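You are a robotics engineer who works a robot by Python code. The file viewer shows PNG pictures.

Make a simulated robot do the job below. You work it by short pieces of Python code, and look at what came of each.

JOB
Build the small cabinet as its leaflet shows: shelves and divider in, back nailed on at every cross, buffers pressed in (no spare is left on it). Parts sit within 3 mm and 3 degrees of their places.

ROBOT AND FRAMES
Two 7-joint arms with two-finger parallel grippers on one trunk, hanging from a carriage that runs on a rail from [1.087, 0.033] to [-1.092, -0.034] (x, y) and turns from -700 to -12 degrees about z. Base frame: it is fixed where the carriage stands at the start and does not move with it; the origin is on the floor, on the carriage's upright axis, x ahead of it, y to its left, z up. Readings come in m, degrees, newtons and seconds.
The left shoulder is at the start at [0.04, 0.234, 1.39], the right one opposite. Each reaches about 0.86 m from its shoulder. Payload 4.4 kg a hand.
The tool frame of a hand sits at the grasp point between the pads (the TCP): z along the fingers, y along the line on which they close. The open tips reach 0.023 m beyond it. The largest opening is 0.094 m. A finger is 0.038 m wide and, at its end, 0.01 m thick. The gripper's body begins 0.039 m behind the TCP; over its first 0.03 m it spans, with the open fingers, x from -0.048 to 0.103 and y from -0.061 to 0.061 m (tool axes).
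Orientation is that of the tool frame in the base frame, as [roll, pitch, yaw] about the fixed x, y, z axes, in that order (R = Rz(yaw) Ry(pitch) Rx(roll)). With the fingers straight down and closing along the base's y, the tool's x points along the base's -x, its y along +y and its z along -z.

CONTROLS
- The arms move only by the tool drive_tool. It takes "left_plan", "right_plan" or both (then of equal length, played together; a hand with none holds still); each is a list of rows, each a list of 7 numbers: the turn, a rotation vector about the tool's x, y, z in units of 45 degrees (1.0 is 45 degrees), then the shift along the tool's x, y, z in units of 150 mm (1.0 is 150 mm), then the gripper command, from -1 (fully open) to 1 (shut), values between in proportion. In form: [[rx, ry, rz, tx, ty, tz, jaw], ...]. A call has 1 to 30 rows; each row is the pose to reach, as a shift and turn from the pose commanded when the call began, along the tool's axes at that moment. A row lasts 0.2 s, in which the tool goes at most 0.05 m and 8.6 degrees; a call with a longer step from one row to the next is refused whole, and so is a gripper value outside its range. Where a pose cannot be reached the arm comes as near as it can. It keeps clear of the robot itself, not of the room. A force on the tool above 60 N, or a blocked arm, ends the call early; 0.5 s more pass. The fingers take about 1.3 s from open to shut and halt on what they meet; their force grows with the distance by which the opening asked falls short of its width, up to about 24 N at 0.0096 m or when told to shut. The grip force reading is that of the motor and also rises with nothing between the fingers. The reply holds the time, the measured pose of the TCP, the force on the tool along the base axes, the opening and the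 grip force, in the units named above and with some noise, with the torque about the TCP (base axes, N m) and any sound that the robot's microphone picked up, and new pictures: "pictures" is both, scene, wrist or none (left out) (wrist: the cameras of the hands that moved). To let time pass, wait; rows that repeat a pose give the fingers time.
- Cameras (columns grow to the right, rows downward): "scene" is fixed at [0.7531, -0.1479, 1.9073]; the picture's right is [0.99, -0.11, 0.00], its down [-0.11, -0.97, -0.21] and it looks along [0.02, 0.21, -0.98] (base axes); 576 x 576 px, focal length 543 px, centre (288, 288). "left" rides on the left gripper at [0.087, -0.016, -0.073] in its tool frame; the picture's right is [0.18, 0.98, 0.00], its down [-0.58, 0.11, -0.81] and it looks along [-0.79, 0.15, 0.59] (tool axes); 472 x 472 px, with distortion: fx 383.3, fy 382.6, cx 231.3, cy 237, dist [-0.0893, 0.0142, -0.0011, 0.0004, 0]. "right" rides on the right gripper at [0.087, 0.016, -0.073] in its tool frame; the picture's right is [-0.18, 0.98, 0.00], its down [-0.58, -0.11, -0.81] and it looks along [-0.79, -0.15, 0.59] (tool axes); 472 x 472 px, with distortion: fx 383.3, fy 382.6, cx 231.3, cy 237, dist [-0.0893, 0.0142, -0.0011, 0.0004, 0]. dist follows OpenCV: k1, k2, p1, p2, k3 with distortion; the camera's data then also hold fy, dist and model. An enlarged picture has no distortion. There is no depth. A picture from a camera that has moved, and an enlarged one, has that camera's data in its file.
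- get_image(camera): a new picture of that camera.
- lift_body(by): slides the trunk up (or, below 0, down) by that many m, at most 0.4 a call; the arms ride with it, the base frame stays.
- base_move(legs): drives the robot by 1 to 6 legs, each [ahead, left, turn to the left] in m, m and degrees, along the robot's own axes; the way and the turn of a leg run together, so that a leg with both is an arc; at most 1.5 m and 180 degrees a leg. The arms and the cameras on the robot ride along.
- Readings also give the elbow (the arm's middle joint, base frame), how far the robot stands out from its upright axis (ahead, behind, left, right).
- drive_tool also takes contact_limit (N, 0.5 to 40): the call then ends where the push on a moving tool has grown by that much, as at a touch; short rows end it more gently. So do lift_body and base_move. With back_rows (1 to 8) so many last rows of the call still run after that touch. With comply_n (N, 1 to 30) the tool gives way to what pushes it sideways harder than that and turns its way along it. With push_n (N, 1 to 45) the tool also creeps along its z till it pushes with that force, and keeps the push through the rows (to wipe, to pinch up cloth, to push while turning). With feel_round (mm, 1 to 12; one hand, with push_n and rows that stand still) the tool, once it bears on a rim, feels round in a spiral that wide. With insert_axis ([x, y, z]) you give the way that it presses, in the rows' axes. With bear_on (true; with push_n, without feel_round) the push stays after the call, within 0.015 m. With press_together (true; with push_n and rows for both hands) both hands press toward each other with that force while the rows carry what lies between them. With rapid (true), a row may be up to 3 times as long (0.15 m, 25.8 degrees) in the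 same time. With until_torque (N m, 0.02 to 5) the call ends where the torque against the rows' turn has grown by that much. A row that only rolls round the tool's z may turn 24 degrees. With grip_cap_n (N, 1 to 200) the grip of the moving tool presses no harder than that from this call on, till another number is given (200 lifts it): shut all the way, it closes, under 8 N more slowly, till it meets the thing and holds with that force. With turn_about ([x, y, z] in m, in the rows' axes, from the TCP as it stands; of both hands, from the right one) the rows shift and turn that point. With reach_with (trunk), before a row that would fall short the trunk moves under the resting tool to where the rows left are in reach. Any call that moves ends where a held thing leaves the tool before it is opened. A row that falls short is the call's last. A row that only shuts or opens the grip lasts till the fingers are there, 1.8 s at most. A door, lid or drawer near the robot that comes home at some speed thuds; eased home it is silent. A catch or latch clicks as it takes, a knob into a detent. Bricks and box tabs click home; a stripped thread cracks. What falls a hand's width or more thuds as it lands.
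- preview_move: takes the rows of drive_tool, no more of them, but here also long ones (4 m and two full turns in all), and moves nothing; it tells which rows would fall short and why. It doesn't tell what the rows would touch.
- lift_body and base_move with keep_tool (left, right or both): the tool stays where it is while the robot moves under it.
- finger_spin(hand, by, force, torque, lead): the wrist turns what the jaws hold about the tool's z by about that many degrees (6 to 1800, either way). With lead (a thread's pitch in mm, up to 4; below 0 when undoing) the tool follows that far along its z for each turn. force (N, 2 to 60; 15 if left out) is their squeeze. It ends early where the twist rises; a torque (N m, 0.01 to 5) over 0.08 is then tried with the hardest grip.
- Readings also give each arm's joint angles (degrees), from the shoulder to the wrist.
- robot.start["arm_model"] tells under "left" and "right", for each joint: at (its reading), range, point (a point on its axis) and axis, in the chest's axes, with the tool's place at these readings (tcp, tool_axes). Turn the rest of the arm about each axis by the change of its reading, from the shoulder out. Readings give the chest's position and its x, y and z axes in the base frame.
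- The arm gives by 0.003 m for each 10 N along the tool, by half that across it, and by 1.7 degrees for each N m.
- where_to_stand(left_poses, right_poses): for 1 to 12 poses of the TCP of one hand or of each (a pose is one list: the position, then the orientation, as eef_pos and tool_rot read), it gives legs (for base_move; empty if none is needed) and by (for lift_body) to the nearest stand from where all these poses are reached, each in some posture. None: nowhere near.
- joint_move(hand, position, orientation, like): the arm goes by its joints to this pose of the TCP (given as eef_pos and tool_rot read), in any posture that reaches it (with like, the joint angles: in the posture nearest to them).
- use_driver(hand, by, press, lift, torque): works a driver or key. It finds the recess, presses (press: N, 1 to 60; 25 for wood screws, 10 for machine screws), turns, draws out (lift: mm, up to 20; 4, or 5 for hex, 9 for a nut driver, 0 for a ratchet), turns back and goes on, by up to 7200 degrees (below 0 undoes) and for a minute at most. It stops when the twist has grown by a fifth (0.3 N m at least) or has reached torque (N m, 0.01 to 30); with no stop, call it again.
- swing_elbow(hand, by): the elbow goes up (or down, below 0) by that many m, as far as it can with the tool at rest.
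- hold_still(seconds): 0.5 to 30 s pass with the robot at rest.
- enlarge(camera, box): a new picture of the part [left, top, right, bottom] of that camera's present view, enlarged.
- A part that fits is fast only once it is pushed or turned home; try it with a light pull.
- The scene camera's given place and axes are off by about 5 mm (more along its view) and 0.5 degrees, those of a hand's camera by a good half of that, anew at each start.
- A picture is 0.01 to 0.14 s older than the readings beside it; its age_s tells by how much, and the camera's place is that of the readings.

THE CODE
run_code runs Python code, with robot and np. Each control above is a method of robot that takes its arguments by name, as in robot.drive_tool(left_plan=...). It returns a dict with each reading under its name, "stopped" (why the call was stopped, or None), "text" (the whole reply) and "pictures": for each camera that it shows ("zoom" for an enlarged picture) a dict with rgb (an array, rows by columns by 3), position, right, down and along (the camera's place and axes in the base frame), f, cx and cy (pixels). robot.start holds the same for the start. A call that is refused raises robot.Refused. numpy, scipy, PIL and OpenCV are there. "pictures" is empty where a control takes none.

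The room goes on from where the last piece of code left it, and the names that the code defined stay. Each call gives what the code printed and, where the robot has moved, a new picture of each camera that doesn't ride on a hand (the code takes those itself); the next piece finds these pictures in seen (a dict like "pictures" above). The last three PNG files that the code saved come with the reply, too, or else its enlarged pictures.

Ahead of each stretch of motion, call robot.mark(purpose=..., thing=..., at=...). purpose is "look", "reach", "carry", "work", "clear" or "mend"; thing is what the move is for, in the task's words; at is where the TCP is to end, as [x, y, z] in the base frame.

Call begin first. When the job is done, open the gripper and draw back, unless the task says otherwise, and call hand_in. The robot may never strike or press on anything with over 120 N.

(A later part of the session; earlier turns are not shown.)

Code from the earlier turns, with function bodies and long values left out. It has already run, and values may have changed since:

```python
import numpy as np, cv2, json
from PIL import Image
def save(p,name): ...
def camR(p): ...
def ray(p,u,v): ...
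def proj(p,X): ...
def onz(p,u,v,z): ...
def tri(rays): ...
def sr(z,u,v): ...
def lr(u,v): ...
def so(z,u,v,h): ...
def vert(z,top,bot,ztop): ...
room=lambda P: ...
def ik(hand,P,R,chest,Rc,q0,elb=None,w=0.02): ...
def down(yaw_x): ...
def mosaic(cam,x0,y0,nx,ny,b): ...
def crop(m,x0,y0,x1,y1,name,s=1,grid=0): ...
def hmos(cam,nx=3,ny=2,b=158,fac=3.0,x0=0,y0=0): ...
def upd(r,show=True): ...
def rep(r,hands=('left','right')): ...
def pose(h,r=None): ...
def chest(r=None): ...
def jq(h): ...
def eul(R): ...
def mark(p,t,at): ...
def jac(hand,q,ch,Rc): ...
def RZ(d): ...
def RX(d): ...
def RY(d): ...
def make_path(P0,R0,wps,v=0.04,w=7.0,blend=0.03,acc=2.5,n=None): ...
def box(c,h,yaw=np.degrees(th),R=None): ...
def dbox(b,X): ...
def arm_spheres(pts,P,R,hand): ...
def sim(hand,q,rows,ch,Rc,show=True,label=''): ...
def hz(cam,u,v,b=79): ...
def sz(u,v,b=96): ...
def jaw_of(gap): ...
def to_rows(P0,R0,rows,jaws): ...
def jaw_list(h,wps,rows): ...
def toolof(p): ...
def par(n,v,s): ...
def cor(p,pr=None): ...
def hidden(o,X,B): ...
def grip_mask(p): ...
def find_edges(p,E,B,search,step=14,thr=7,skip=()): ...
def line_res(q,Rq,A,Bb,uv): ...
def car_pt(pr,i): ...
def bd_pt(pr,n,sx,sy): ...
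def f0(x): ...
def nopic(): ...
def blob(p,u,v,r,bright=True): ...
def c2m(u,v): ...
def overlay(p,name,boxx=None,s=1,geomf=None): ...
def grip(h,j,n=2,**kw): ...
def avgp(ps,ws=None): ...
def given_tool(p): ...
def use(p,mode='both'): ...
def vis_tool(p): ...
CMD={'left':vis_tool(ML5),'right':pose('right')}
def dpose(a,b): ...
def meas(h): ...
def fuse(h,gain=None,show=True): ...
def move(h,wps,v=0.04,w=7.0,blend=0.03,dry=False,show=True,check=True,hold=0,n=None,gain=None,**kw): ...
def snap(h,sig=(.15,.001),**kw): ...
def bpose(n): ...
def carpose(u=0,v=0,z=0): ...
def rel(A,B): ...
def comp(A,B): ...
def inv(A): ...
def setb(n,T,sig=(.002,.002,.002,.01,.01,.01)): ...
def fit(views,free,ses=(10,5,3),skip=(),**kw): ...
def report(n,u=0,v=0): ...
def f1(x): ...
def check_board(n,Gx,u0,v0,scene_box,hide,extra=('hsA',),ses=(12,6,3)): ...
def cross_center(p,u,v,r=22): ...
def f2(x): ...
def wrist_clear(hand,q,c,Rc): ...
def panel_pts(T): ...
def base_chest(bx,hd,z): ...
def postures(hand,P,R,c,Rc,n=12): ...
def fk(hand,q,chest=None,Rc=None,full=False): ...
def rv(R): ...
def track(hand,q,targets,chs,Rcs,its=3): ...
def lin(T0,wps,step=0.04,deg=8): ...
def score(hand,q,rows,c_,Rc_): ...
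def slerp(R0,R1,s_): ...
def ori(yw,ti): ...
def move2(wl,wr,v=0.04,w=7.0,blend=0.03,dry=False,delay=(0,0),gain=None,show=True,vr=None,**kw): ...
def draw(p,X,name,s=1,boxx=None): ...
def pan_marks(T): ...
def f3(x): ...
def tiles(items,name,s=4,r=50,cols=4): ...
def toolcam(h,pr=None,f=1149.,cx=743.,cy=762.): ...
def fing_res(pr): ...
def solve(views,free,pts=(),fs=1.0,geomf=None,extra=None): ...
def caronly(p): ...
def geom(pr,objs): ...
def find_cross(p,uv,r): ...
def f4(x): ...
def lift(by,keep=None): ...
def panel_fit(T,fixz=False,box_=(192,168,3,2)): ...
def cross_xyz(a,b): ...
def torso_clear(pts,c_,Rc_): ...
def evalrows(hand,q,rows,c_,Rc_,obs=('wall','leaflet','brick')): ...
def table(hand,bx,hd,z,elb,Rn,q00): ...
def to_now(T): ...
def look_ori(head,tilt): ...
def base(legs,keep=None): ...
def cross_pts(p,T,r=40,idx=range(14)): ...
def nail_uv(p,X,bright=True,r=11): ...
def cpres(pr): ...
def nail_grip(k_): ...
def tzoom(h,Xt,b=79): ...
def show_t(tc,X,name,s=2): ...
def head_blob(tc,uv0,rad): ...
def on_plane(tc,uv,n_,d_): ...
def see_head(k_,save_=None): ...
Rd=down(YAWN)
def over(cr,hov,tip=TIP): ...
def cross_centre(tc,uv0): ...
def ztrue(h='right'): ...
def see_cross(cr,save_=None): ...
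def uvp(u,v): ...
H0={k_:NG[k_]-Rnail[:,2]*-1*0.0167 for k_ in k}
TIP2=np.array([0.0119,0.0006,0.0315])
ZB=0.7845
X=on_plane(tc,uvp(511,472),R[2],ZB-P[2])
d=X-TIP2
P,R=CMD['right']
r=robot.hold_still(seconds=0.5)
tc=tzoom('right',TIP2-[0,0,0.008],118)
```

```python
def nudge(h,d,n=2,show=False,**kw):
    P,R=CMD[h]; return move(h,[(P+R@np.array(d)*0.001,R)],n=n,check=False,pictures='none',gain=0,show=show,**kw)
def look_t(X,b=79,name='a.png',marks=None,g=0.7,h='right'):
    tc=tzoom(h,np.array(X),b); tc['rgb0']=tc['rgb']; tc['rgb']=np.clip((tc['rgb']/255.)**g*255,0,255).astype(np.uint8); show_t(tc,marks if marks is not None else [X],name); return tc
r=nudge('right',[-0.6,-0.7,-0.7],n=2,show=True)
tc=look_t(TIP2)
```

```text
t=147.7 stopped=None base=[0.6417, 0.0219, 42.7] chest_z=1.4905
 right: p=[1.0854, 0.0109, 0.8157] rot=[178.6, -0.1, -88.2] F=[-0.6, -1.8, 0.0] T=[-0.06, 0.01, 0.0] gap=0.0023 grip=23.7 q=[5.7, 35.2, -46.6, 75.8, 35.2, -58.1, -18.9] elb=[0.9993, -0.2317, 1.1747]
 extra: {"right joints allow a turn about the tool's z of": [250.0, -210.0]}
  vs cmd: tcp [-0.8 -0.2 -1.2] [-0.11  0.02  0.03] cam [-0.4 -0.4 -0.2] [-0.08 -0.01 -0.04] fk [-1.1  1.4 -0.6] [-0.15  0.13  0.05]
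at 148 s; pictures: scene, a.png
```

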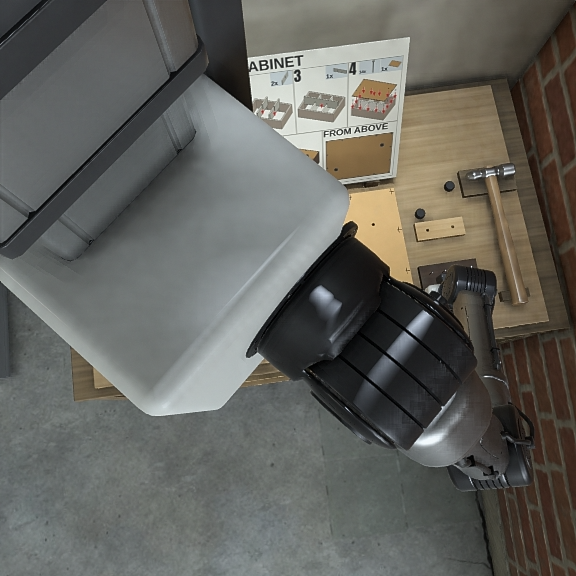

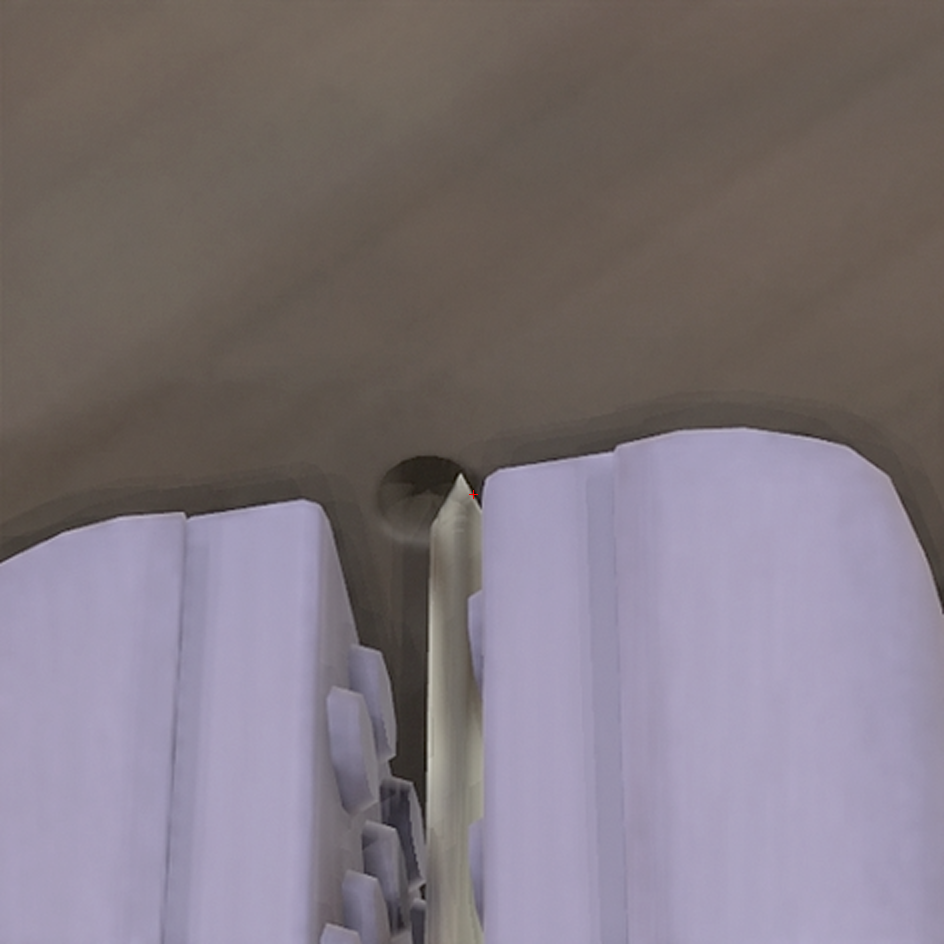

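```python
r=nudge('right',[-0.7,-0.6,-0.4],n=2,show=True)
tc=look_t(TIP2)
```

```text
t=148.2 stopped=None base=[0.6417, 0.0219, 42.7] chest_z=1.4905
 right: p=[1.0877, 0.0115, 0.8178] rot=[178.6, 0.0, -88.2] F=[0.2, -0.1, 0.6] T=[-0.02, 0.01, -0.01] gap=0.0023 grip=23.4 q=[5.7, 35.4, -46.5, 76.0, 35.3, -58.1, -19.0] elb=[1.0008, -0.2357, 1.177]
 extra: {"right joints allow a turn about the tool's z of": [250.0, -210.0]}
  vs cmd: tcp [ 0.9 -0.4  0.6] [-0.01  0.03  0.03] cam [-0.4  0.2  0.2] [ 0.08 -0.07 -0.  ] fk [0.  0.7 0.4] [-0.04  0.05  0.1 ]
at 148 s; pictures: scene, a.png
```

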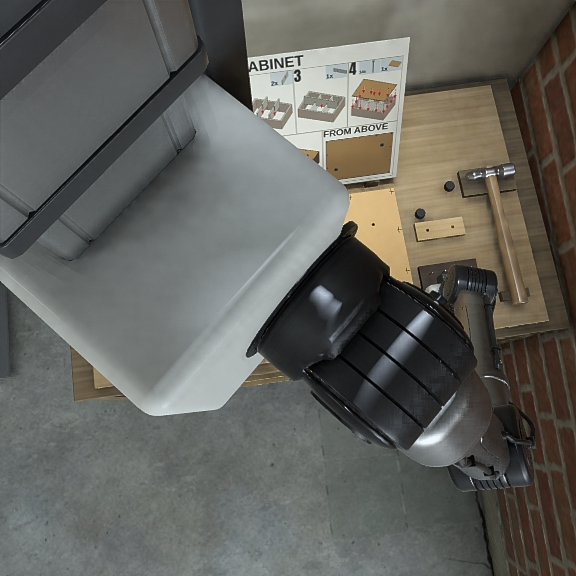

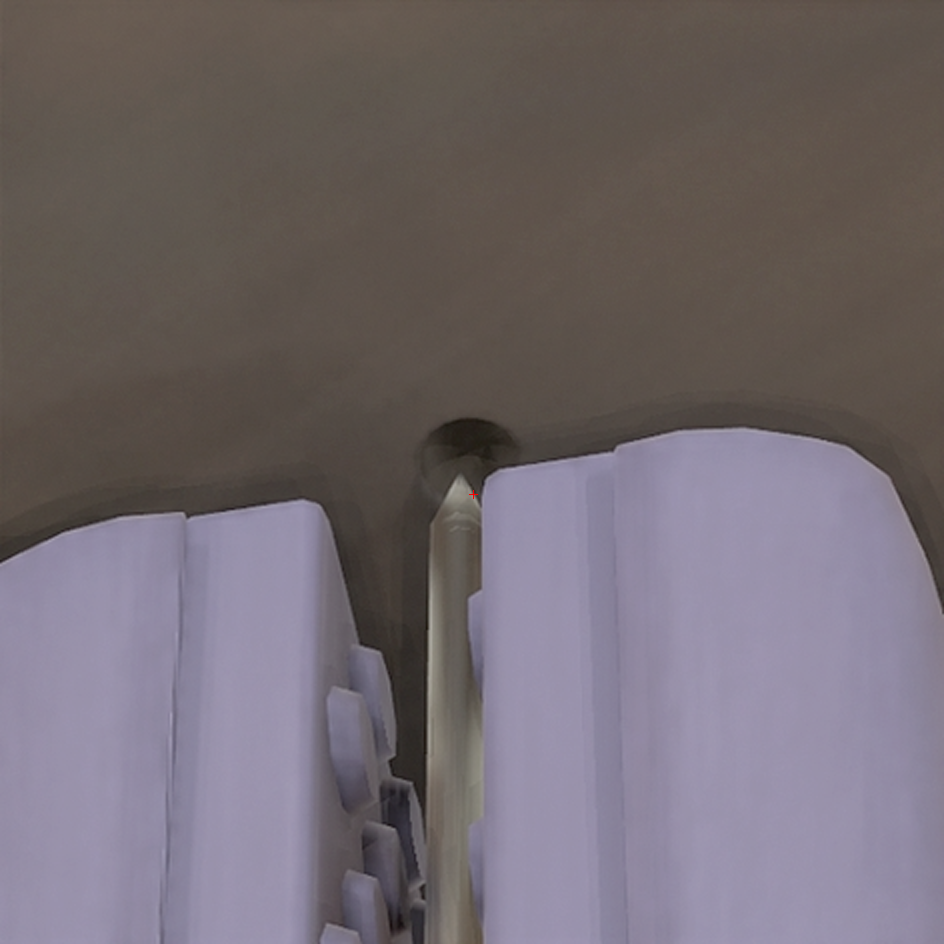

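```python
r=nudge('right',[-0.3,0,7.5],n=5,show=True,contact_limit=4)
r=robot.hold_still(seconds=0.5); upd(r,False); rep(r,['right'])
tc=look_t(TIP2-[0,0,0.01],118)
```

```text
t=149.4 stopped=stopped in row 3 (right hand): the force on the tool changed by as much as was asked; the commanded pose now lies on the row's line, as far along as the tool got base=[0.6417, 0.0219, 42.7] chest_z=1.4905
 right: p=[1.0871, 0.0102, 0.8165] rot=[178.6, 0.0, -88.2] F=[0.2, 0.4, 0.0] T=[0.01, -0.01, -0.01] gap=0.0023 grip=23.7 q=[5.8, 35.2, -46.5, 75.6, 35.3, -58.0, -19.1] elb=[1.0023, -0.2324, 1.1731]
 extra: {"right joints allow a turn about the tool's z of": [250.0, -210.0], 'stopped in row 3 (right hand)': "the force on the tool changed by as much as was asked; the commanded pose now lies on the row's line, as far along as the tool got"}
  vs cmd: tcp [ 0.5 -1.9  6.7] [-0.01  0.03  0.03] cam [0.6 0.3 7.6] [ 0.07  0.07 -0.05] fk [0.4 0.7 6.6] [-0.08  0.06  0.03]
t=149.9 stopped=None base=[0.6417, 0.0219, 42.7] chest_z=1.4905
 right: p=[1.0869, 0.0102, 0.8165] rot=[178.6, 0.0, -88.2] F=[-0.2, -0.2, -0.1] T=[0.01, -0.05, -0.02] gap=0.0023 grip=23.9 q=[5.8, 35.2, -46.6, 75.6, 35.3, -58.0, -19.1] elb=[1.0023, -0.2324, 1.1731]
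 extra: {'left_mean force': [-0.16, -0.09, 0.22], 'right_mean force': [0.02, -0.08, -0.37]}
at 150 s; pictures: scene, a.png
```

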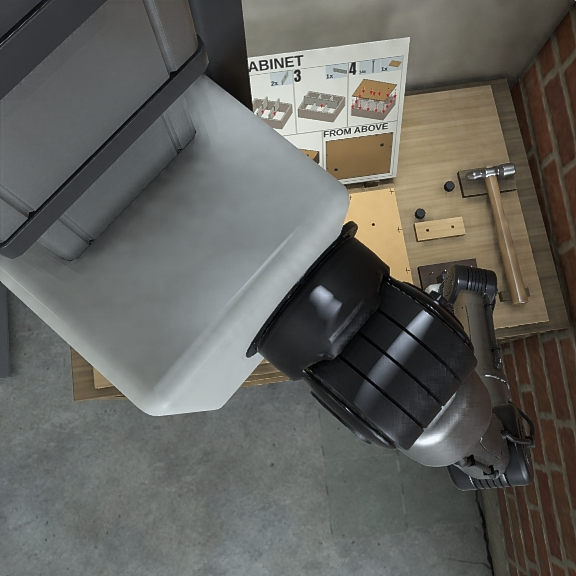

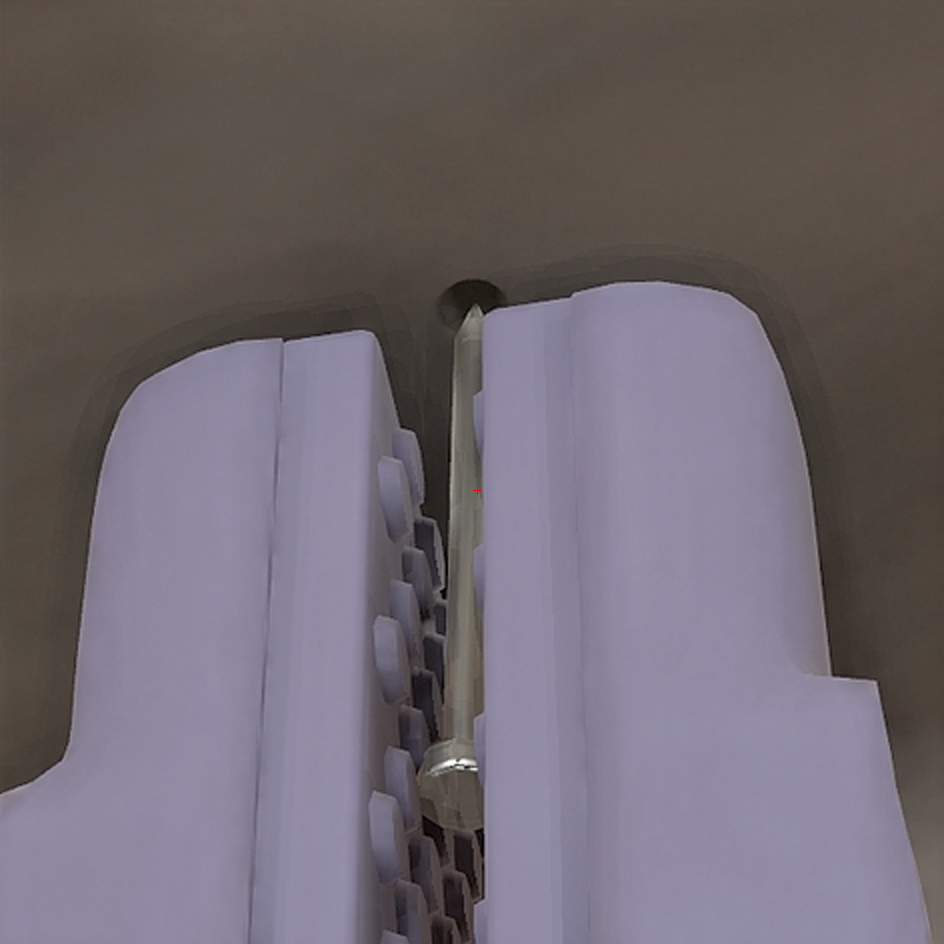

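```python
r=nudge('right',[0,0,2.2],n=2,hold=3,show=True)
tc=look_t(TIP2-[0,0,0.01],118)
```

```text
t=150.9 stopped=None base=[0.6417, 0.0219, 42.7] chest_z=1.4906
 right: p=[1.087, 0.0104, 0.8164] rot=[178.5, -0.1, -88.2] F=[-0.4, -0.7, 7.4] T=[-0.11, 0.03, 0.01] gap=0.0023 grip=23.3 q=[5.9, 35.1, -46.6, 75.5, 35.3, -58.1, -19.1] elb=[1.0013, -0.2293, 1.175]
 extra: {'left_mean force': [-0.15, -0.01, 0.32], 'right_mean force': [-0.83, -0.96, 5.85], "right joints allow a turn about the tool's z of": [250.0, -210.0]}
  vs cmd: tcp [-0.1 -0.9  1.7] [-0.14  0.07  0.04] cam [-0.2  0.8  0.9] [-0.19  0.07 -0.15] fk [-0.4  2.1  1.5] [-0.2   0.06  0.08]
at 151 s; pictures: scene, a.png
```

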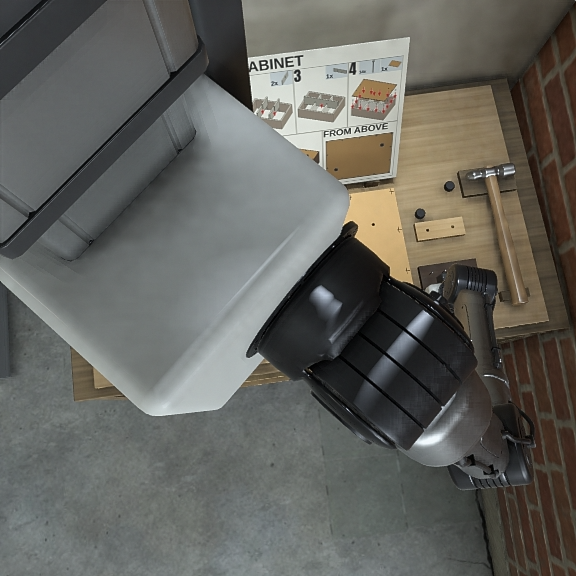

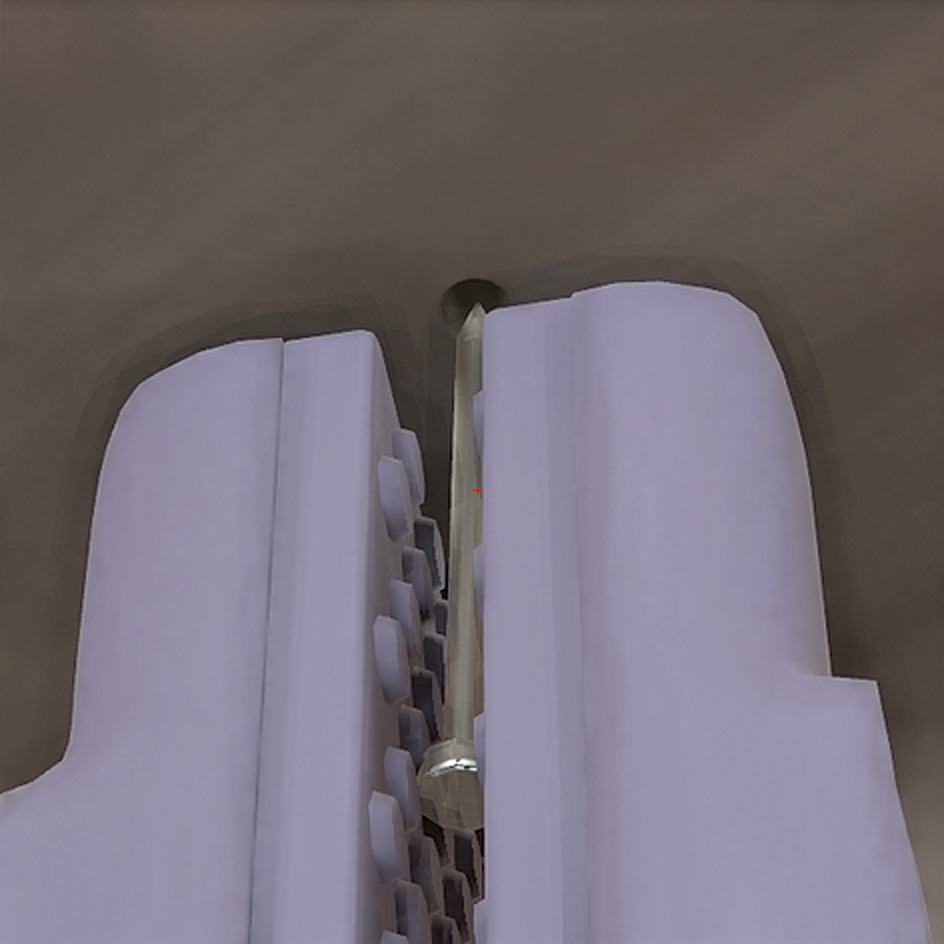

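```python
P,R=CMD['right']
ims=[]
for X in [TIP2, R.T@(H0[(3,1)]-P), R.T@(H0[(2,1)]-P), R.T@(H0[(3,2)]-P)]:
    tc_=tzoom('right',X,40); im=tc_['rgb'].astype(float); im=np.clip((im/np.percentile(im,90))**0.8*220,0,255).astype(np.uint8); ims.append(im)
Image.fromarray(np.vstack([np.hstack(ims[:2]),np.hstack(ims[2:])])).resize((1200,1200),Image.BICUBIC).save('a.png')
Image.fromarray(robot.get_image(camera='right')['pictures']['right']['rgb']).resize((944,944),Image.BICUBIC).save('b.png')
```

```text
at 151 s; pictures: a.png, b.png
```

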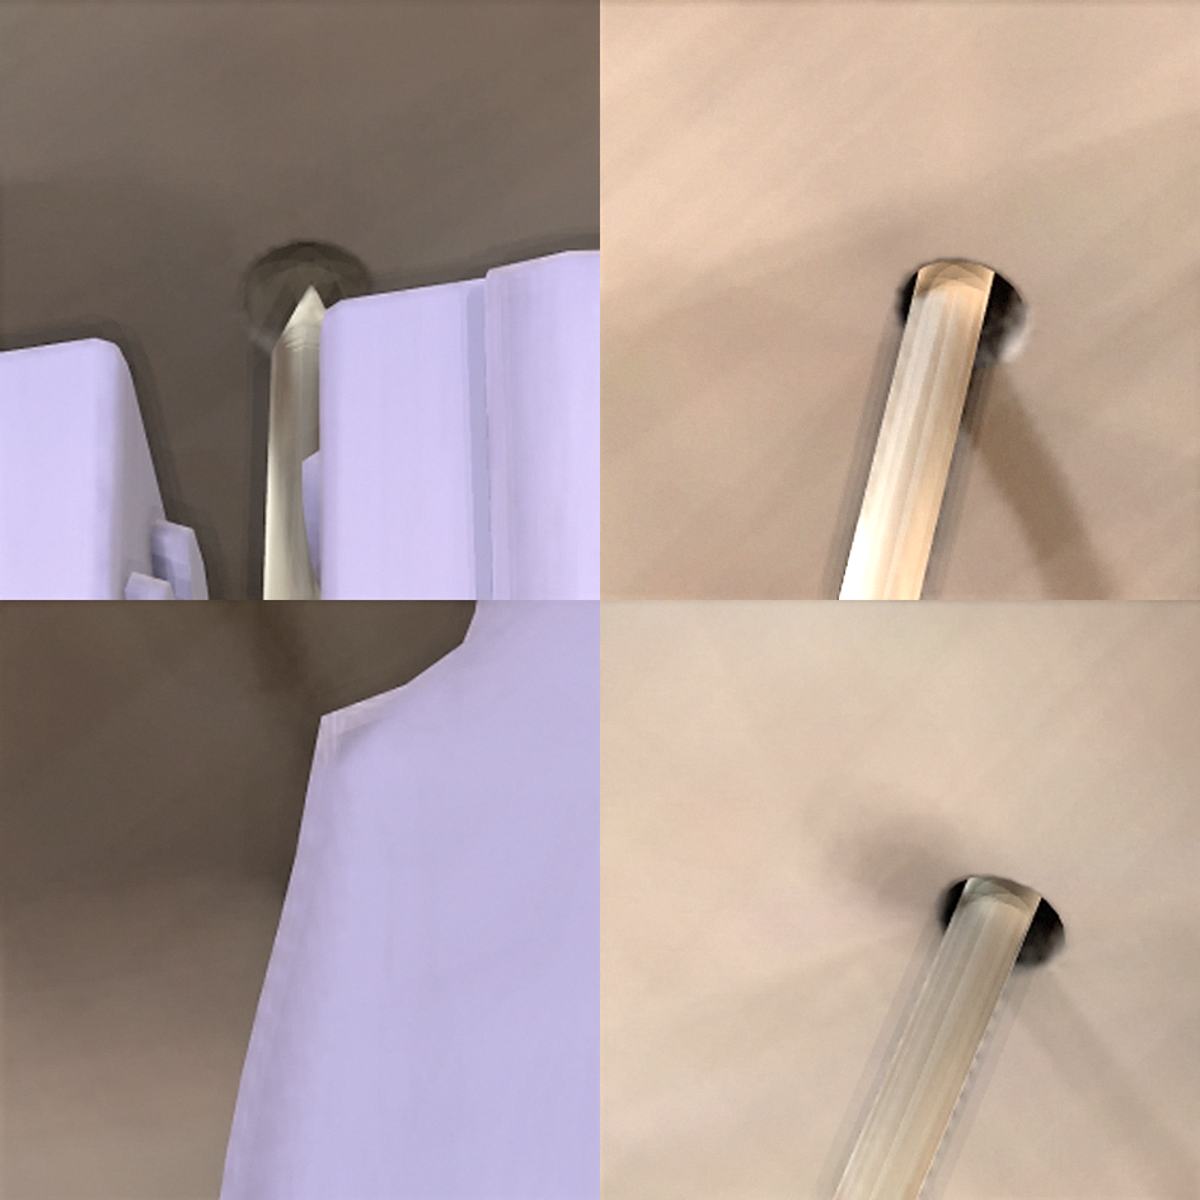

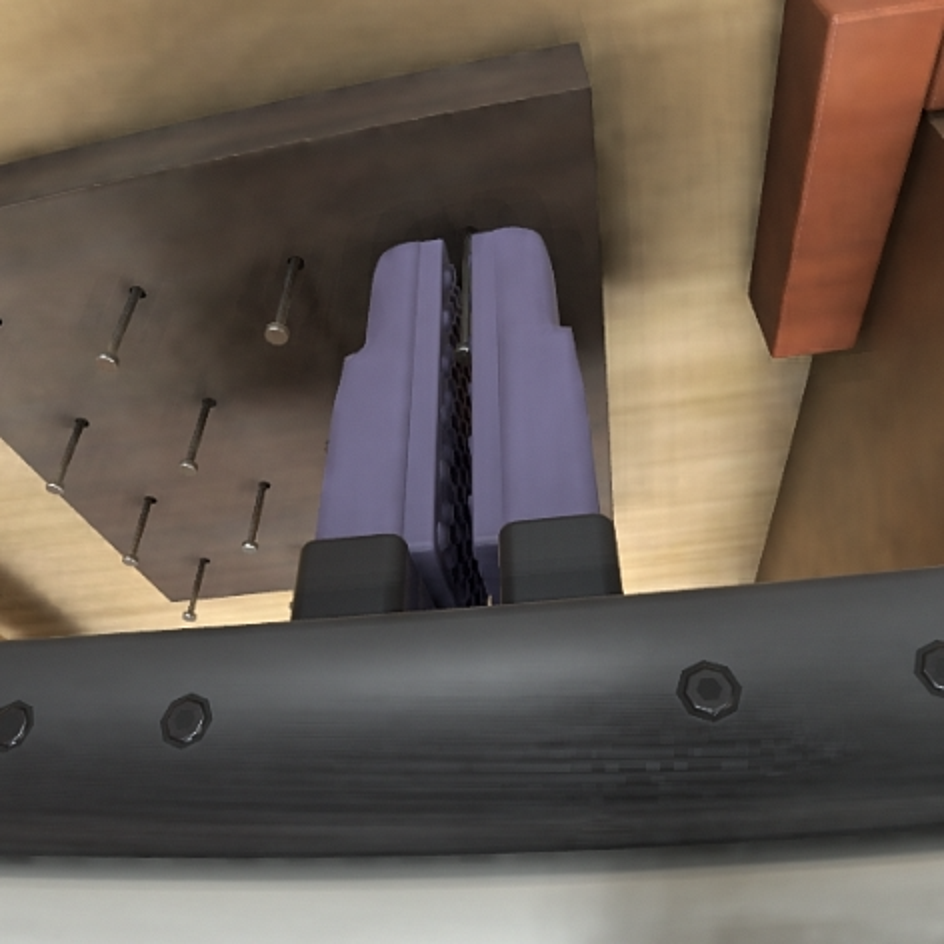

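```python
P,R=CMD['right']
r=move('right',[(P+R@[0,0,-0.0028],R),(P+R@[-0.0009,0,-0.0032],R)],n=3,blend=0.0003,check=False,pictures='none',gain=0)
tc=look_t(TIP2,40)
```

```text
t=151.8 stopped=None base=[0.6417, 0.0219, 42.7] chest_z=1.4905
 right: p=[1.0871, 0.0124, 0.8178] rot=[178.6, 0.0, -88.2] F=[-0.2, 0.2, 0.7] T=[0.02, -0.03, -0.01] gap=0.0023 grip=23.7 q=[5.8, 35.3, -46.5, 76.0, 35.3, -58.2, -18.9] elb=[1.0019, -0.2333, 1.1769]
 extra: {"right joints allow a turn about the tool's z of": [250.0, -210.0]}
  vs cmd: tcp [-0.1  0.2 -0.1] [-0.04 -0.02  0.04] cam [-0.4  0.9 -0.6] [-0.12  0.06 -0.06] fk [-0.6  1.8  0. ] [-0.03  0.03  0.02]
at 152 s; pictures: scene, a.png
```

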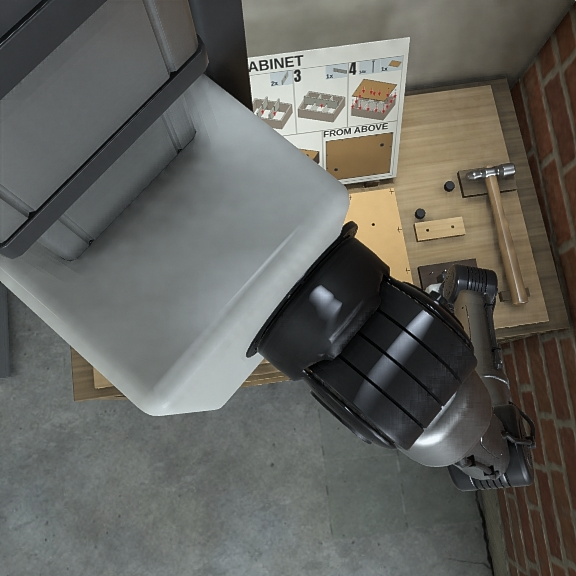

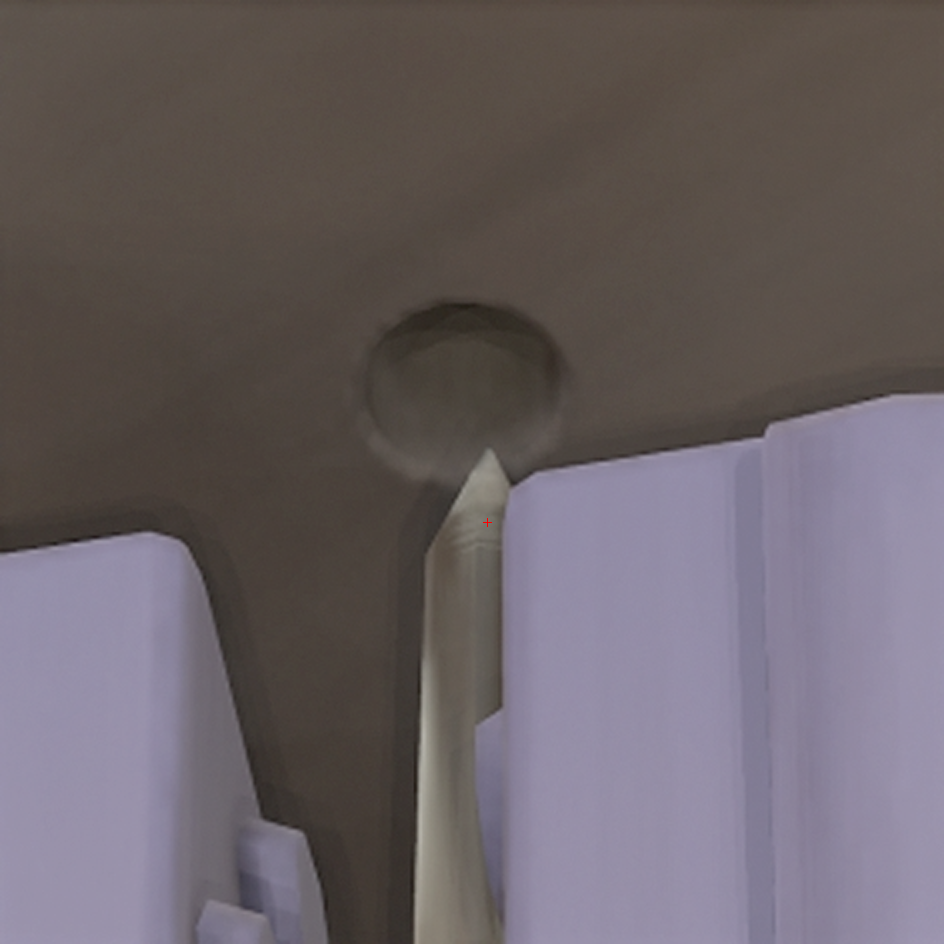

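```python
r=nudge('right',[0,-0.2,7.5],n=6,show=True,contact_limit=3)
tc=look_t(TIP2,40)
```

```text
t=153.0 stopped=stopped in row 3 (right hand): the force on the tool changed by as much as was asked; the commanded pose now lies on the row's line, as far along as the tool got base=[0.6417, 0.0219, 42.7] chest_z=1.4905
 right: p=[1.0854, 0.012, 0.8172] rot=[178.6, -0.1, -88.2] F=[1.0, 0.3, -0.7] T=[0.01, -0.03, -0.02] gap=0.0023 grip=24.0 q=[5.7, 35.2, -46.6, 75.8, 35.1, -58.0, -18.9] elb=[0.9974, -0.231, 1.1748]
 extra: {"right joints allow a turn about the tool's z of": [250.0, -210.0], 'stopped in row 3 (right hand)': "the force on the tool changed by as much as was asked; the commanded pose now lies on the row's line, as far along as the tool got"}
  vs cmd: tcp [-1.8 -0.2  6.8] [-0.14 -0.03  0.04] cam [-1.6  0.2  6.2] [-0.03 -0.13 -0.08] fk [-1.7  0.9  5.9] [-0.1  -0.03  0.12]
at 153 s; pictures: scene, a.png
```

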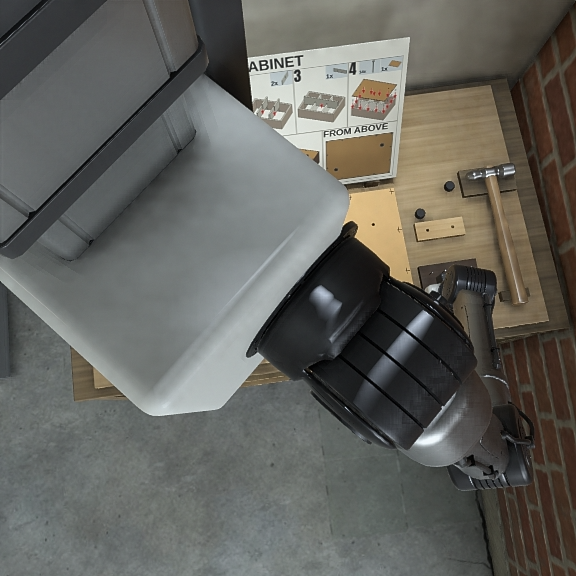

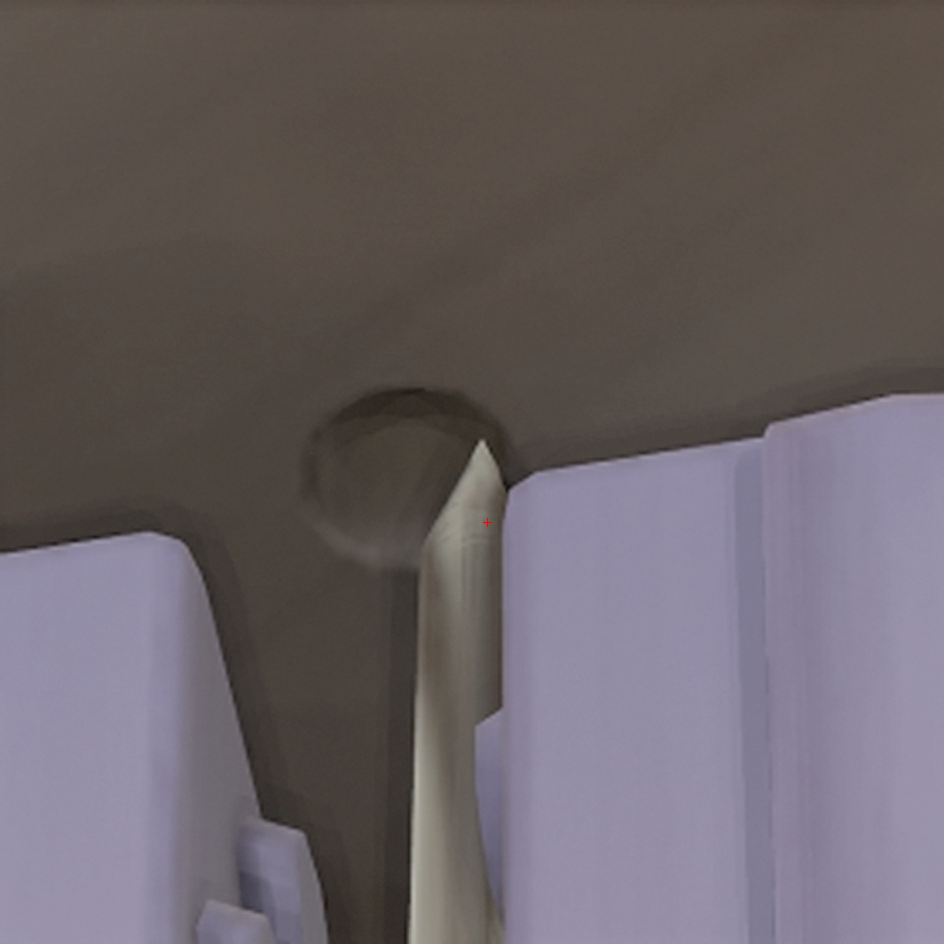

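```python
for z in (0.031,0.0315,0.032): print('tip',on_plane(tc,uvp(483,440),np.array([0,0,1.]),z)*1000)
TIP2=on_plane(tc,uvp(483,440),np.array([0,0,1.]),0.0318)
cr=(0.1725,0.1225); P,R=CMD['right']
mark('carry','nail',over(cr,0,TIP2))
r=move('right',[(P+[0.001,0,0.04],R),(np.r_[P[0]+0.002,P[1]+0.03,0.935],Rd),(over(cr,0.022,TIP2),Rd),(over(cr,0.007,TIP2),Rd)],v=0.035,blend=0.015,pictures='none')
TIP=TIP2
X,im,tc,s=see_cross(cr,'a.png')
```

```text
tip [13.5577  0.8347 31.    ]
tip [13.2004  0.7722 31.5   ]
tip [12.8432  0.7096 32.    ]
sim 13 rows q [ 21.  14. -52.  79.  25. -83.  -3.] elb [ 0.984 -0.068  1.154] err 0.0 0.0 margin 30.0 j 6 {'carcass': (0.015, 'body')}
t=156.0 stopped=None base=[0.6417, 0.0219, 42.7] chest_z=1.4906
 right: p=[1.0054, 0.2528, 0.9246] rot=[180.0, -0.1, -88.1] F=[0.1, 0.5, -0.1] T=[-0.01, -0.02, -0.02] gap=0.0023 grip=23.8 q=[21.7, 13.5, -52.3, 78.8, 25.4, -83.2, -3.4] elb=[0.9848, -0.0671, 1.1544]
 extra: {"right joints allow a turn about the tool's z of": [150.0, -200.0]}
  vs cmd: tcp [-0.5  1.6  0.7] [-0.1  -0.    0.07] cam [-1.5  1.6  0.9] [-0.03  0.09 -0.17] fk [-0.5  2.4  0.3] [-0.21  0.05  0.01]
cross in tool [14.7  0.7 39.4] expected [13.8  0.2 39.4] score 0.77
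at 156 s; pictures: scene, a.png
```

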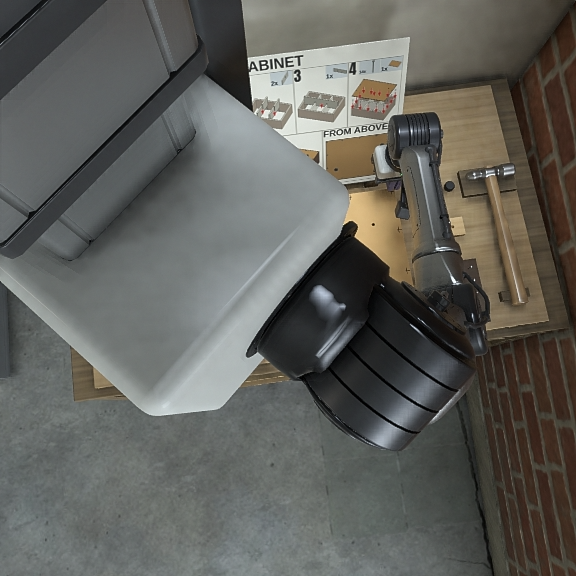

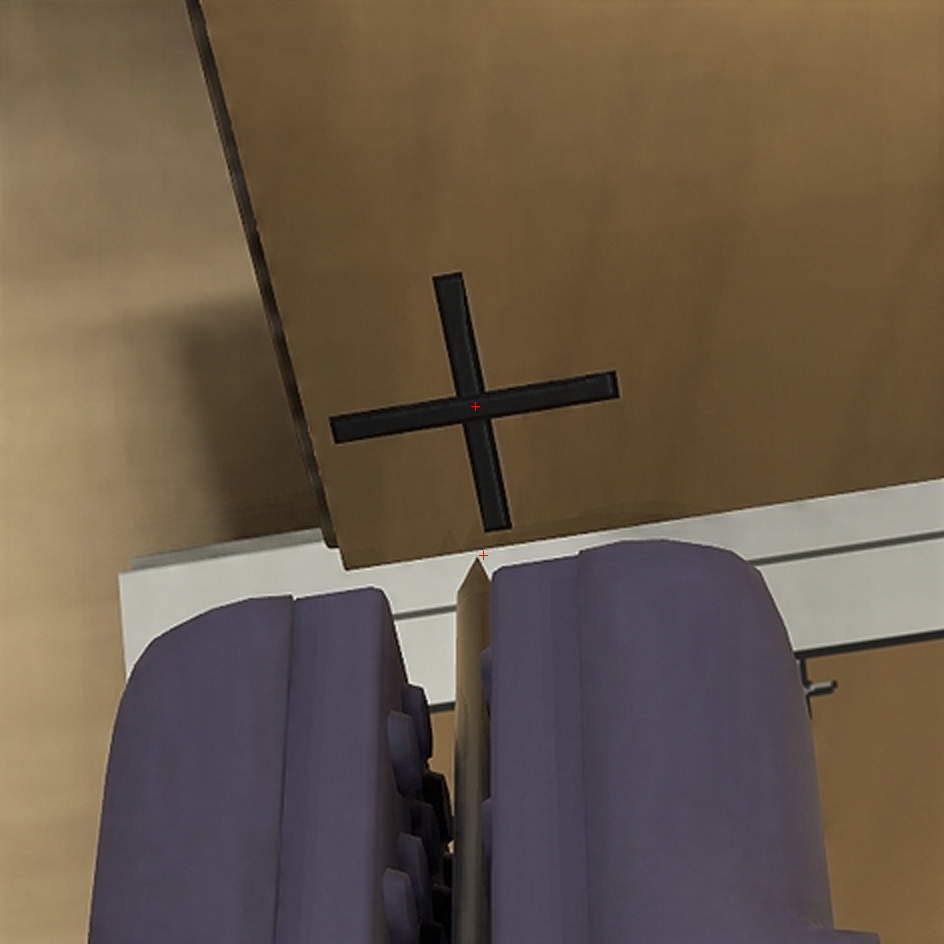

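```python
TIP=TIP2=on_plane(tc,uvp(477,559),np.array([0,0,1.]),0.0318); print(TIP)
P,R=CMD['right']; d=R@np.r_[(X-TIP)[:2]*0.75,0]
r=move('right',[(P+d+[0,0,-0.004],R),(P+d+[0,0,-0.011],R)],n=5,blend=0.002,check=False,contact_limit=3,pictures='none')
tc=look_t([0.012,0,0.020],118,marks=[TIP,[0.012,0,0.0065]],g=0.8)
```

```text
[0.0129 0.0005 0.0318]
t=157.5 stopped=stopped in row 5 (right hand): the force on the tool changed by as much as was asked; the commanded pose now lies on the row's line, as far along as the tool got base=[0.6417, 0.0219, 42.7] chest_z=1.4905
 right: p=[1.0071, 0.2502, 0.9172] rot=[180.0, -0.1, -88.1] F=[-0.4, -0.4, 0.7] T=[0.01, -0.01, 0.02] gap=0.0023 grip=23.5 q=[21.5, 13.5, -52.3, 77.7, 25.3, -82.0, -3.8] elb=[0.9843, -0.0654, 1.1521]
 extra: {"right joints allow a turn about the tool's z of": [150.0, -200.0], 'stopped in row 5 (right hand)': "the force on the tool changed by as much as was asked; the commanded pose now lies on the row's line, as far along as the tool got"}
  vs cmd: tcp [ 1.8 -0.4  3.7] [-0.07 -0.02  0.1 ] cam [0.1 0.4 3.4] [-0.08 -0.   -0.27] fk [1.7 1.  3.8] [-0.1   0.01 -0.02]
at 158 s; pictures: scene, a.png
```

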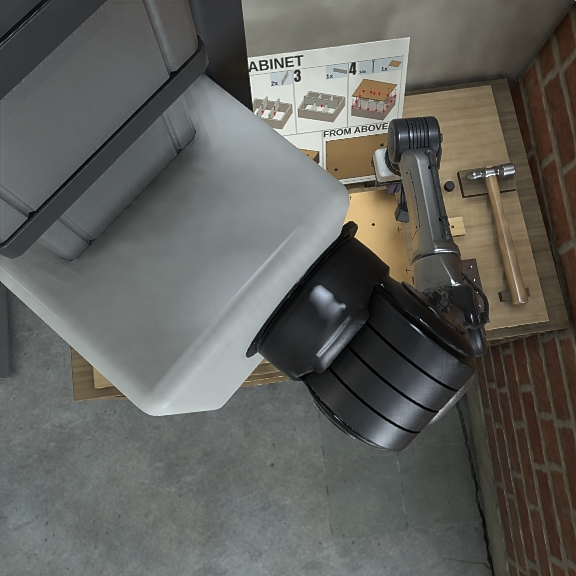

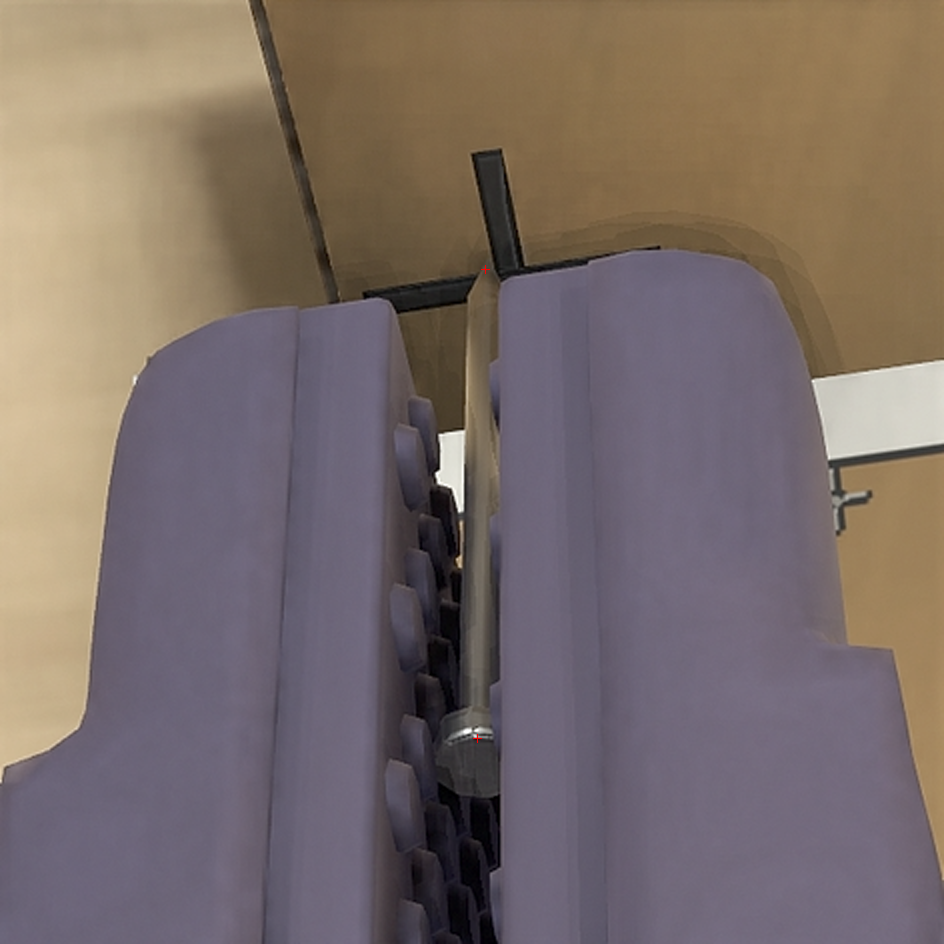

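```python
mark('work','nail',CMD['right'][0]-[0,0,0.002])
P,R=CMD['right']
r=move('right',[(P+R@[0.0005,0.0003,0.002],R),(P+R@[0.002,0.0013,0.0045],R)],n=3,hold=2,blend=0.0005,check=False,pictures='none',gain=0)
tc=look_t([0.012,0,0.020],118,marks=[[0.012,-0.0002,0.0315],[0.012,-0.0002,0.0053]],g=0.8)
```

```text
t=158.6 stopped=None base=[0.6417, 0.0219, 42.7] chest_z=1.4906
 right: p=[1.0051, 0.2483, 0.9155] rot=[180.0, -0.1, -88.1] F=[0.1, 0.9, 10.0] T=[-0.09, 0.01, 0.01] gap=0.0023 grip=23.8 q=[21.2, 13.5, -52.4, 78.0, 25.0, -81.9, -3.6] elb=[0.9818, -0.067, 1.1516]
 extra: {'left_mean force': [-0.12, 0.08, -0.31], 'right_mean force': [0.1, 0.97, 9.5], "right joints allow a turn about the tool's z of": [150.0, -200.0]}
  vs cmd: tcp [ 0.1 -0.2  2.9] [ 0.01 -0.01  0.18] cam [-0.7  1.2  4.6] [0.07 0.06 0.05] fk [-0.1  2.7  4.3] [ 0.11 -0.08  0.12]
at 159 s; pictures: scene, a.png
```

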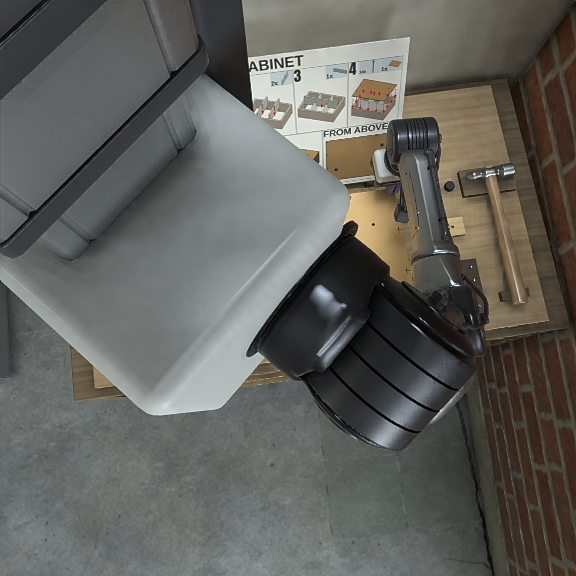

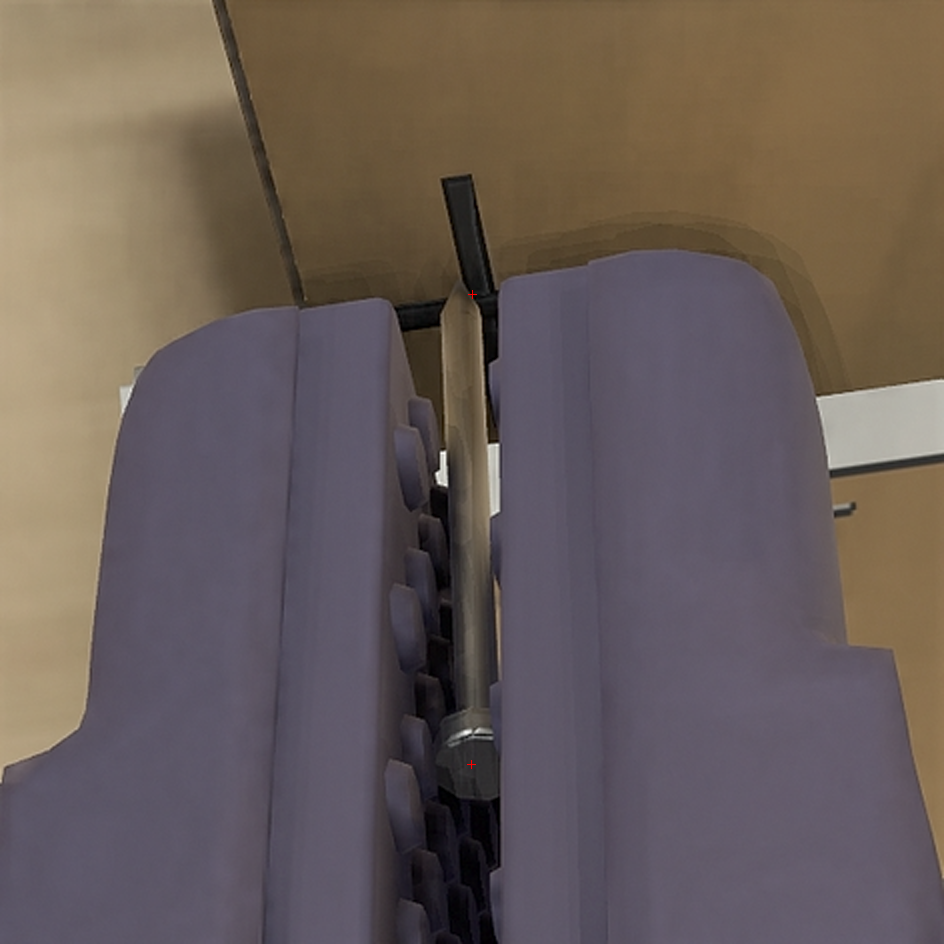

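```python
r=nudge('right',[0.9,-0.2,4.0],n=3,hold=2,show=True)
tc=look_t([0.012,0,0.020],118,marks=[[0.012,-0.0002,0.0315],[0.012,-0.0002,0.0053]],g=0.8)
```

```text
t=159.7 stopped=None base=[0.6417, 0.0219, 42.7] chest_z=1.4906
 right: p=[1.0069, 0.2494, 0.9148] rot=[-179.9, -0.1, -88.1] F=[0.0, 1.0, 16.2] T=[-0.2, 0.0, -0.02] gap=0.0023 grip=24.1 q=[21.3, 13.4, -52.4, 77.4, 25.1, -81.7, -3.8] elb=[0.9824, -0.0639, 1.1536]
 extra: {'left_mean force': [0.18, 0.05, -0.03], 'right_mean force': [0.56, 1.08, 15.95], "right joints allow a turn about the tool's z of": [150.0, -200.0]}
  vs cmd: tcp [1.7 1.8 6.2] [ 0.01 -0.11  0.18] cam [1.7 2.5 7.2] [ 0.06 -0.07 -0.02] fk [1.1 3.5 6.3] [-0.09 -0.03  0.09]
at 160 s; pictures: scene, a.png
```

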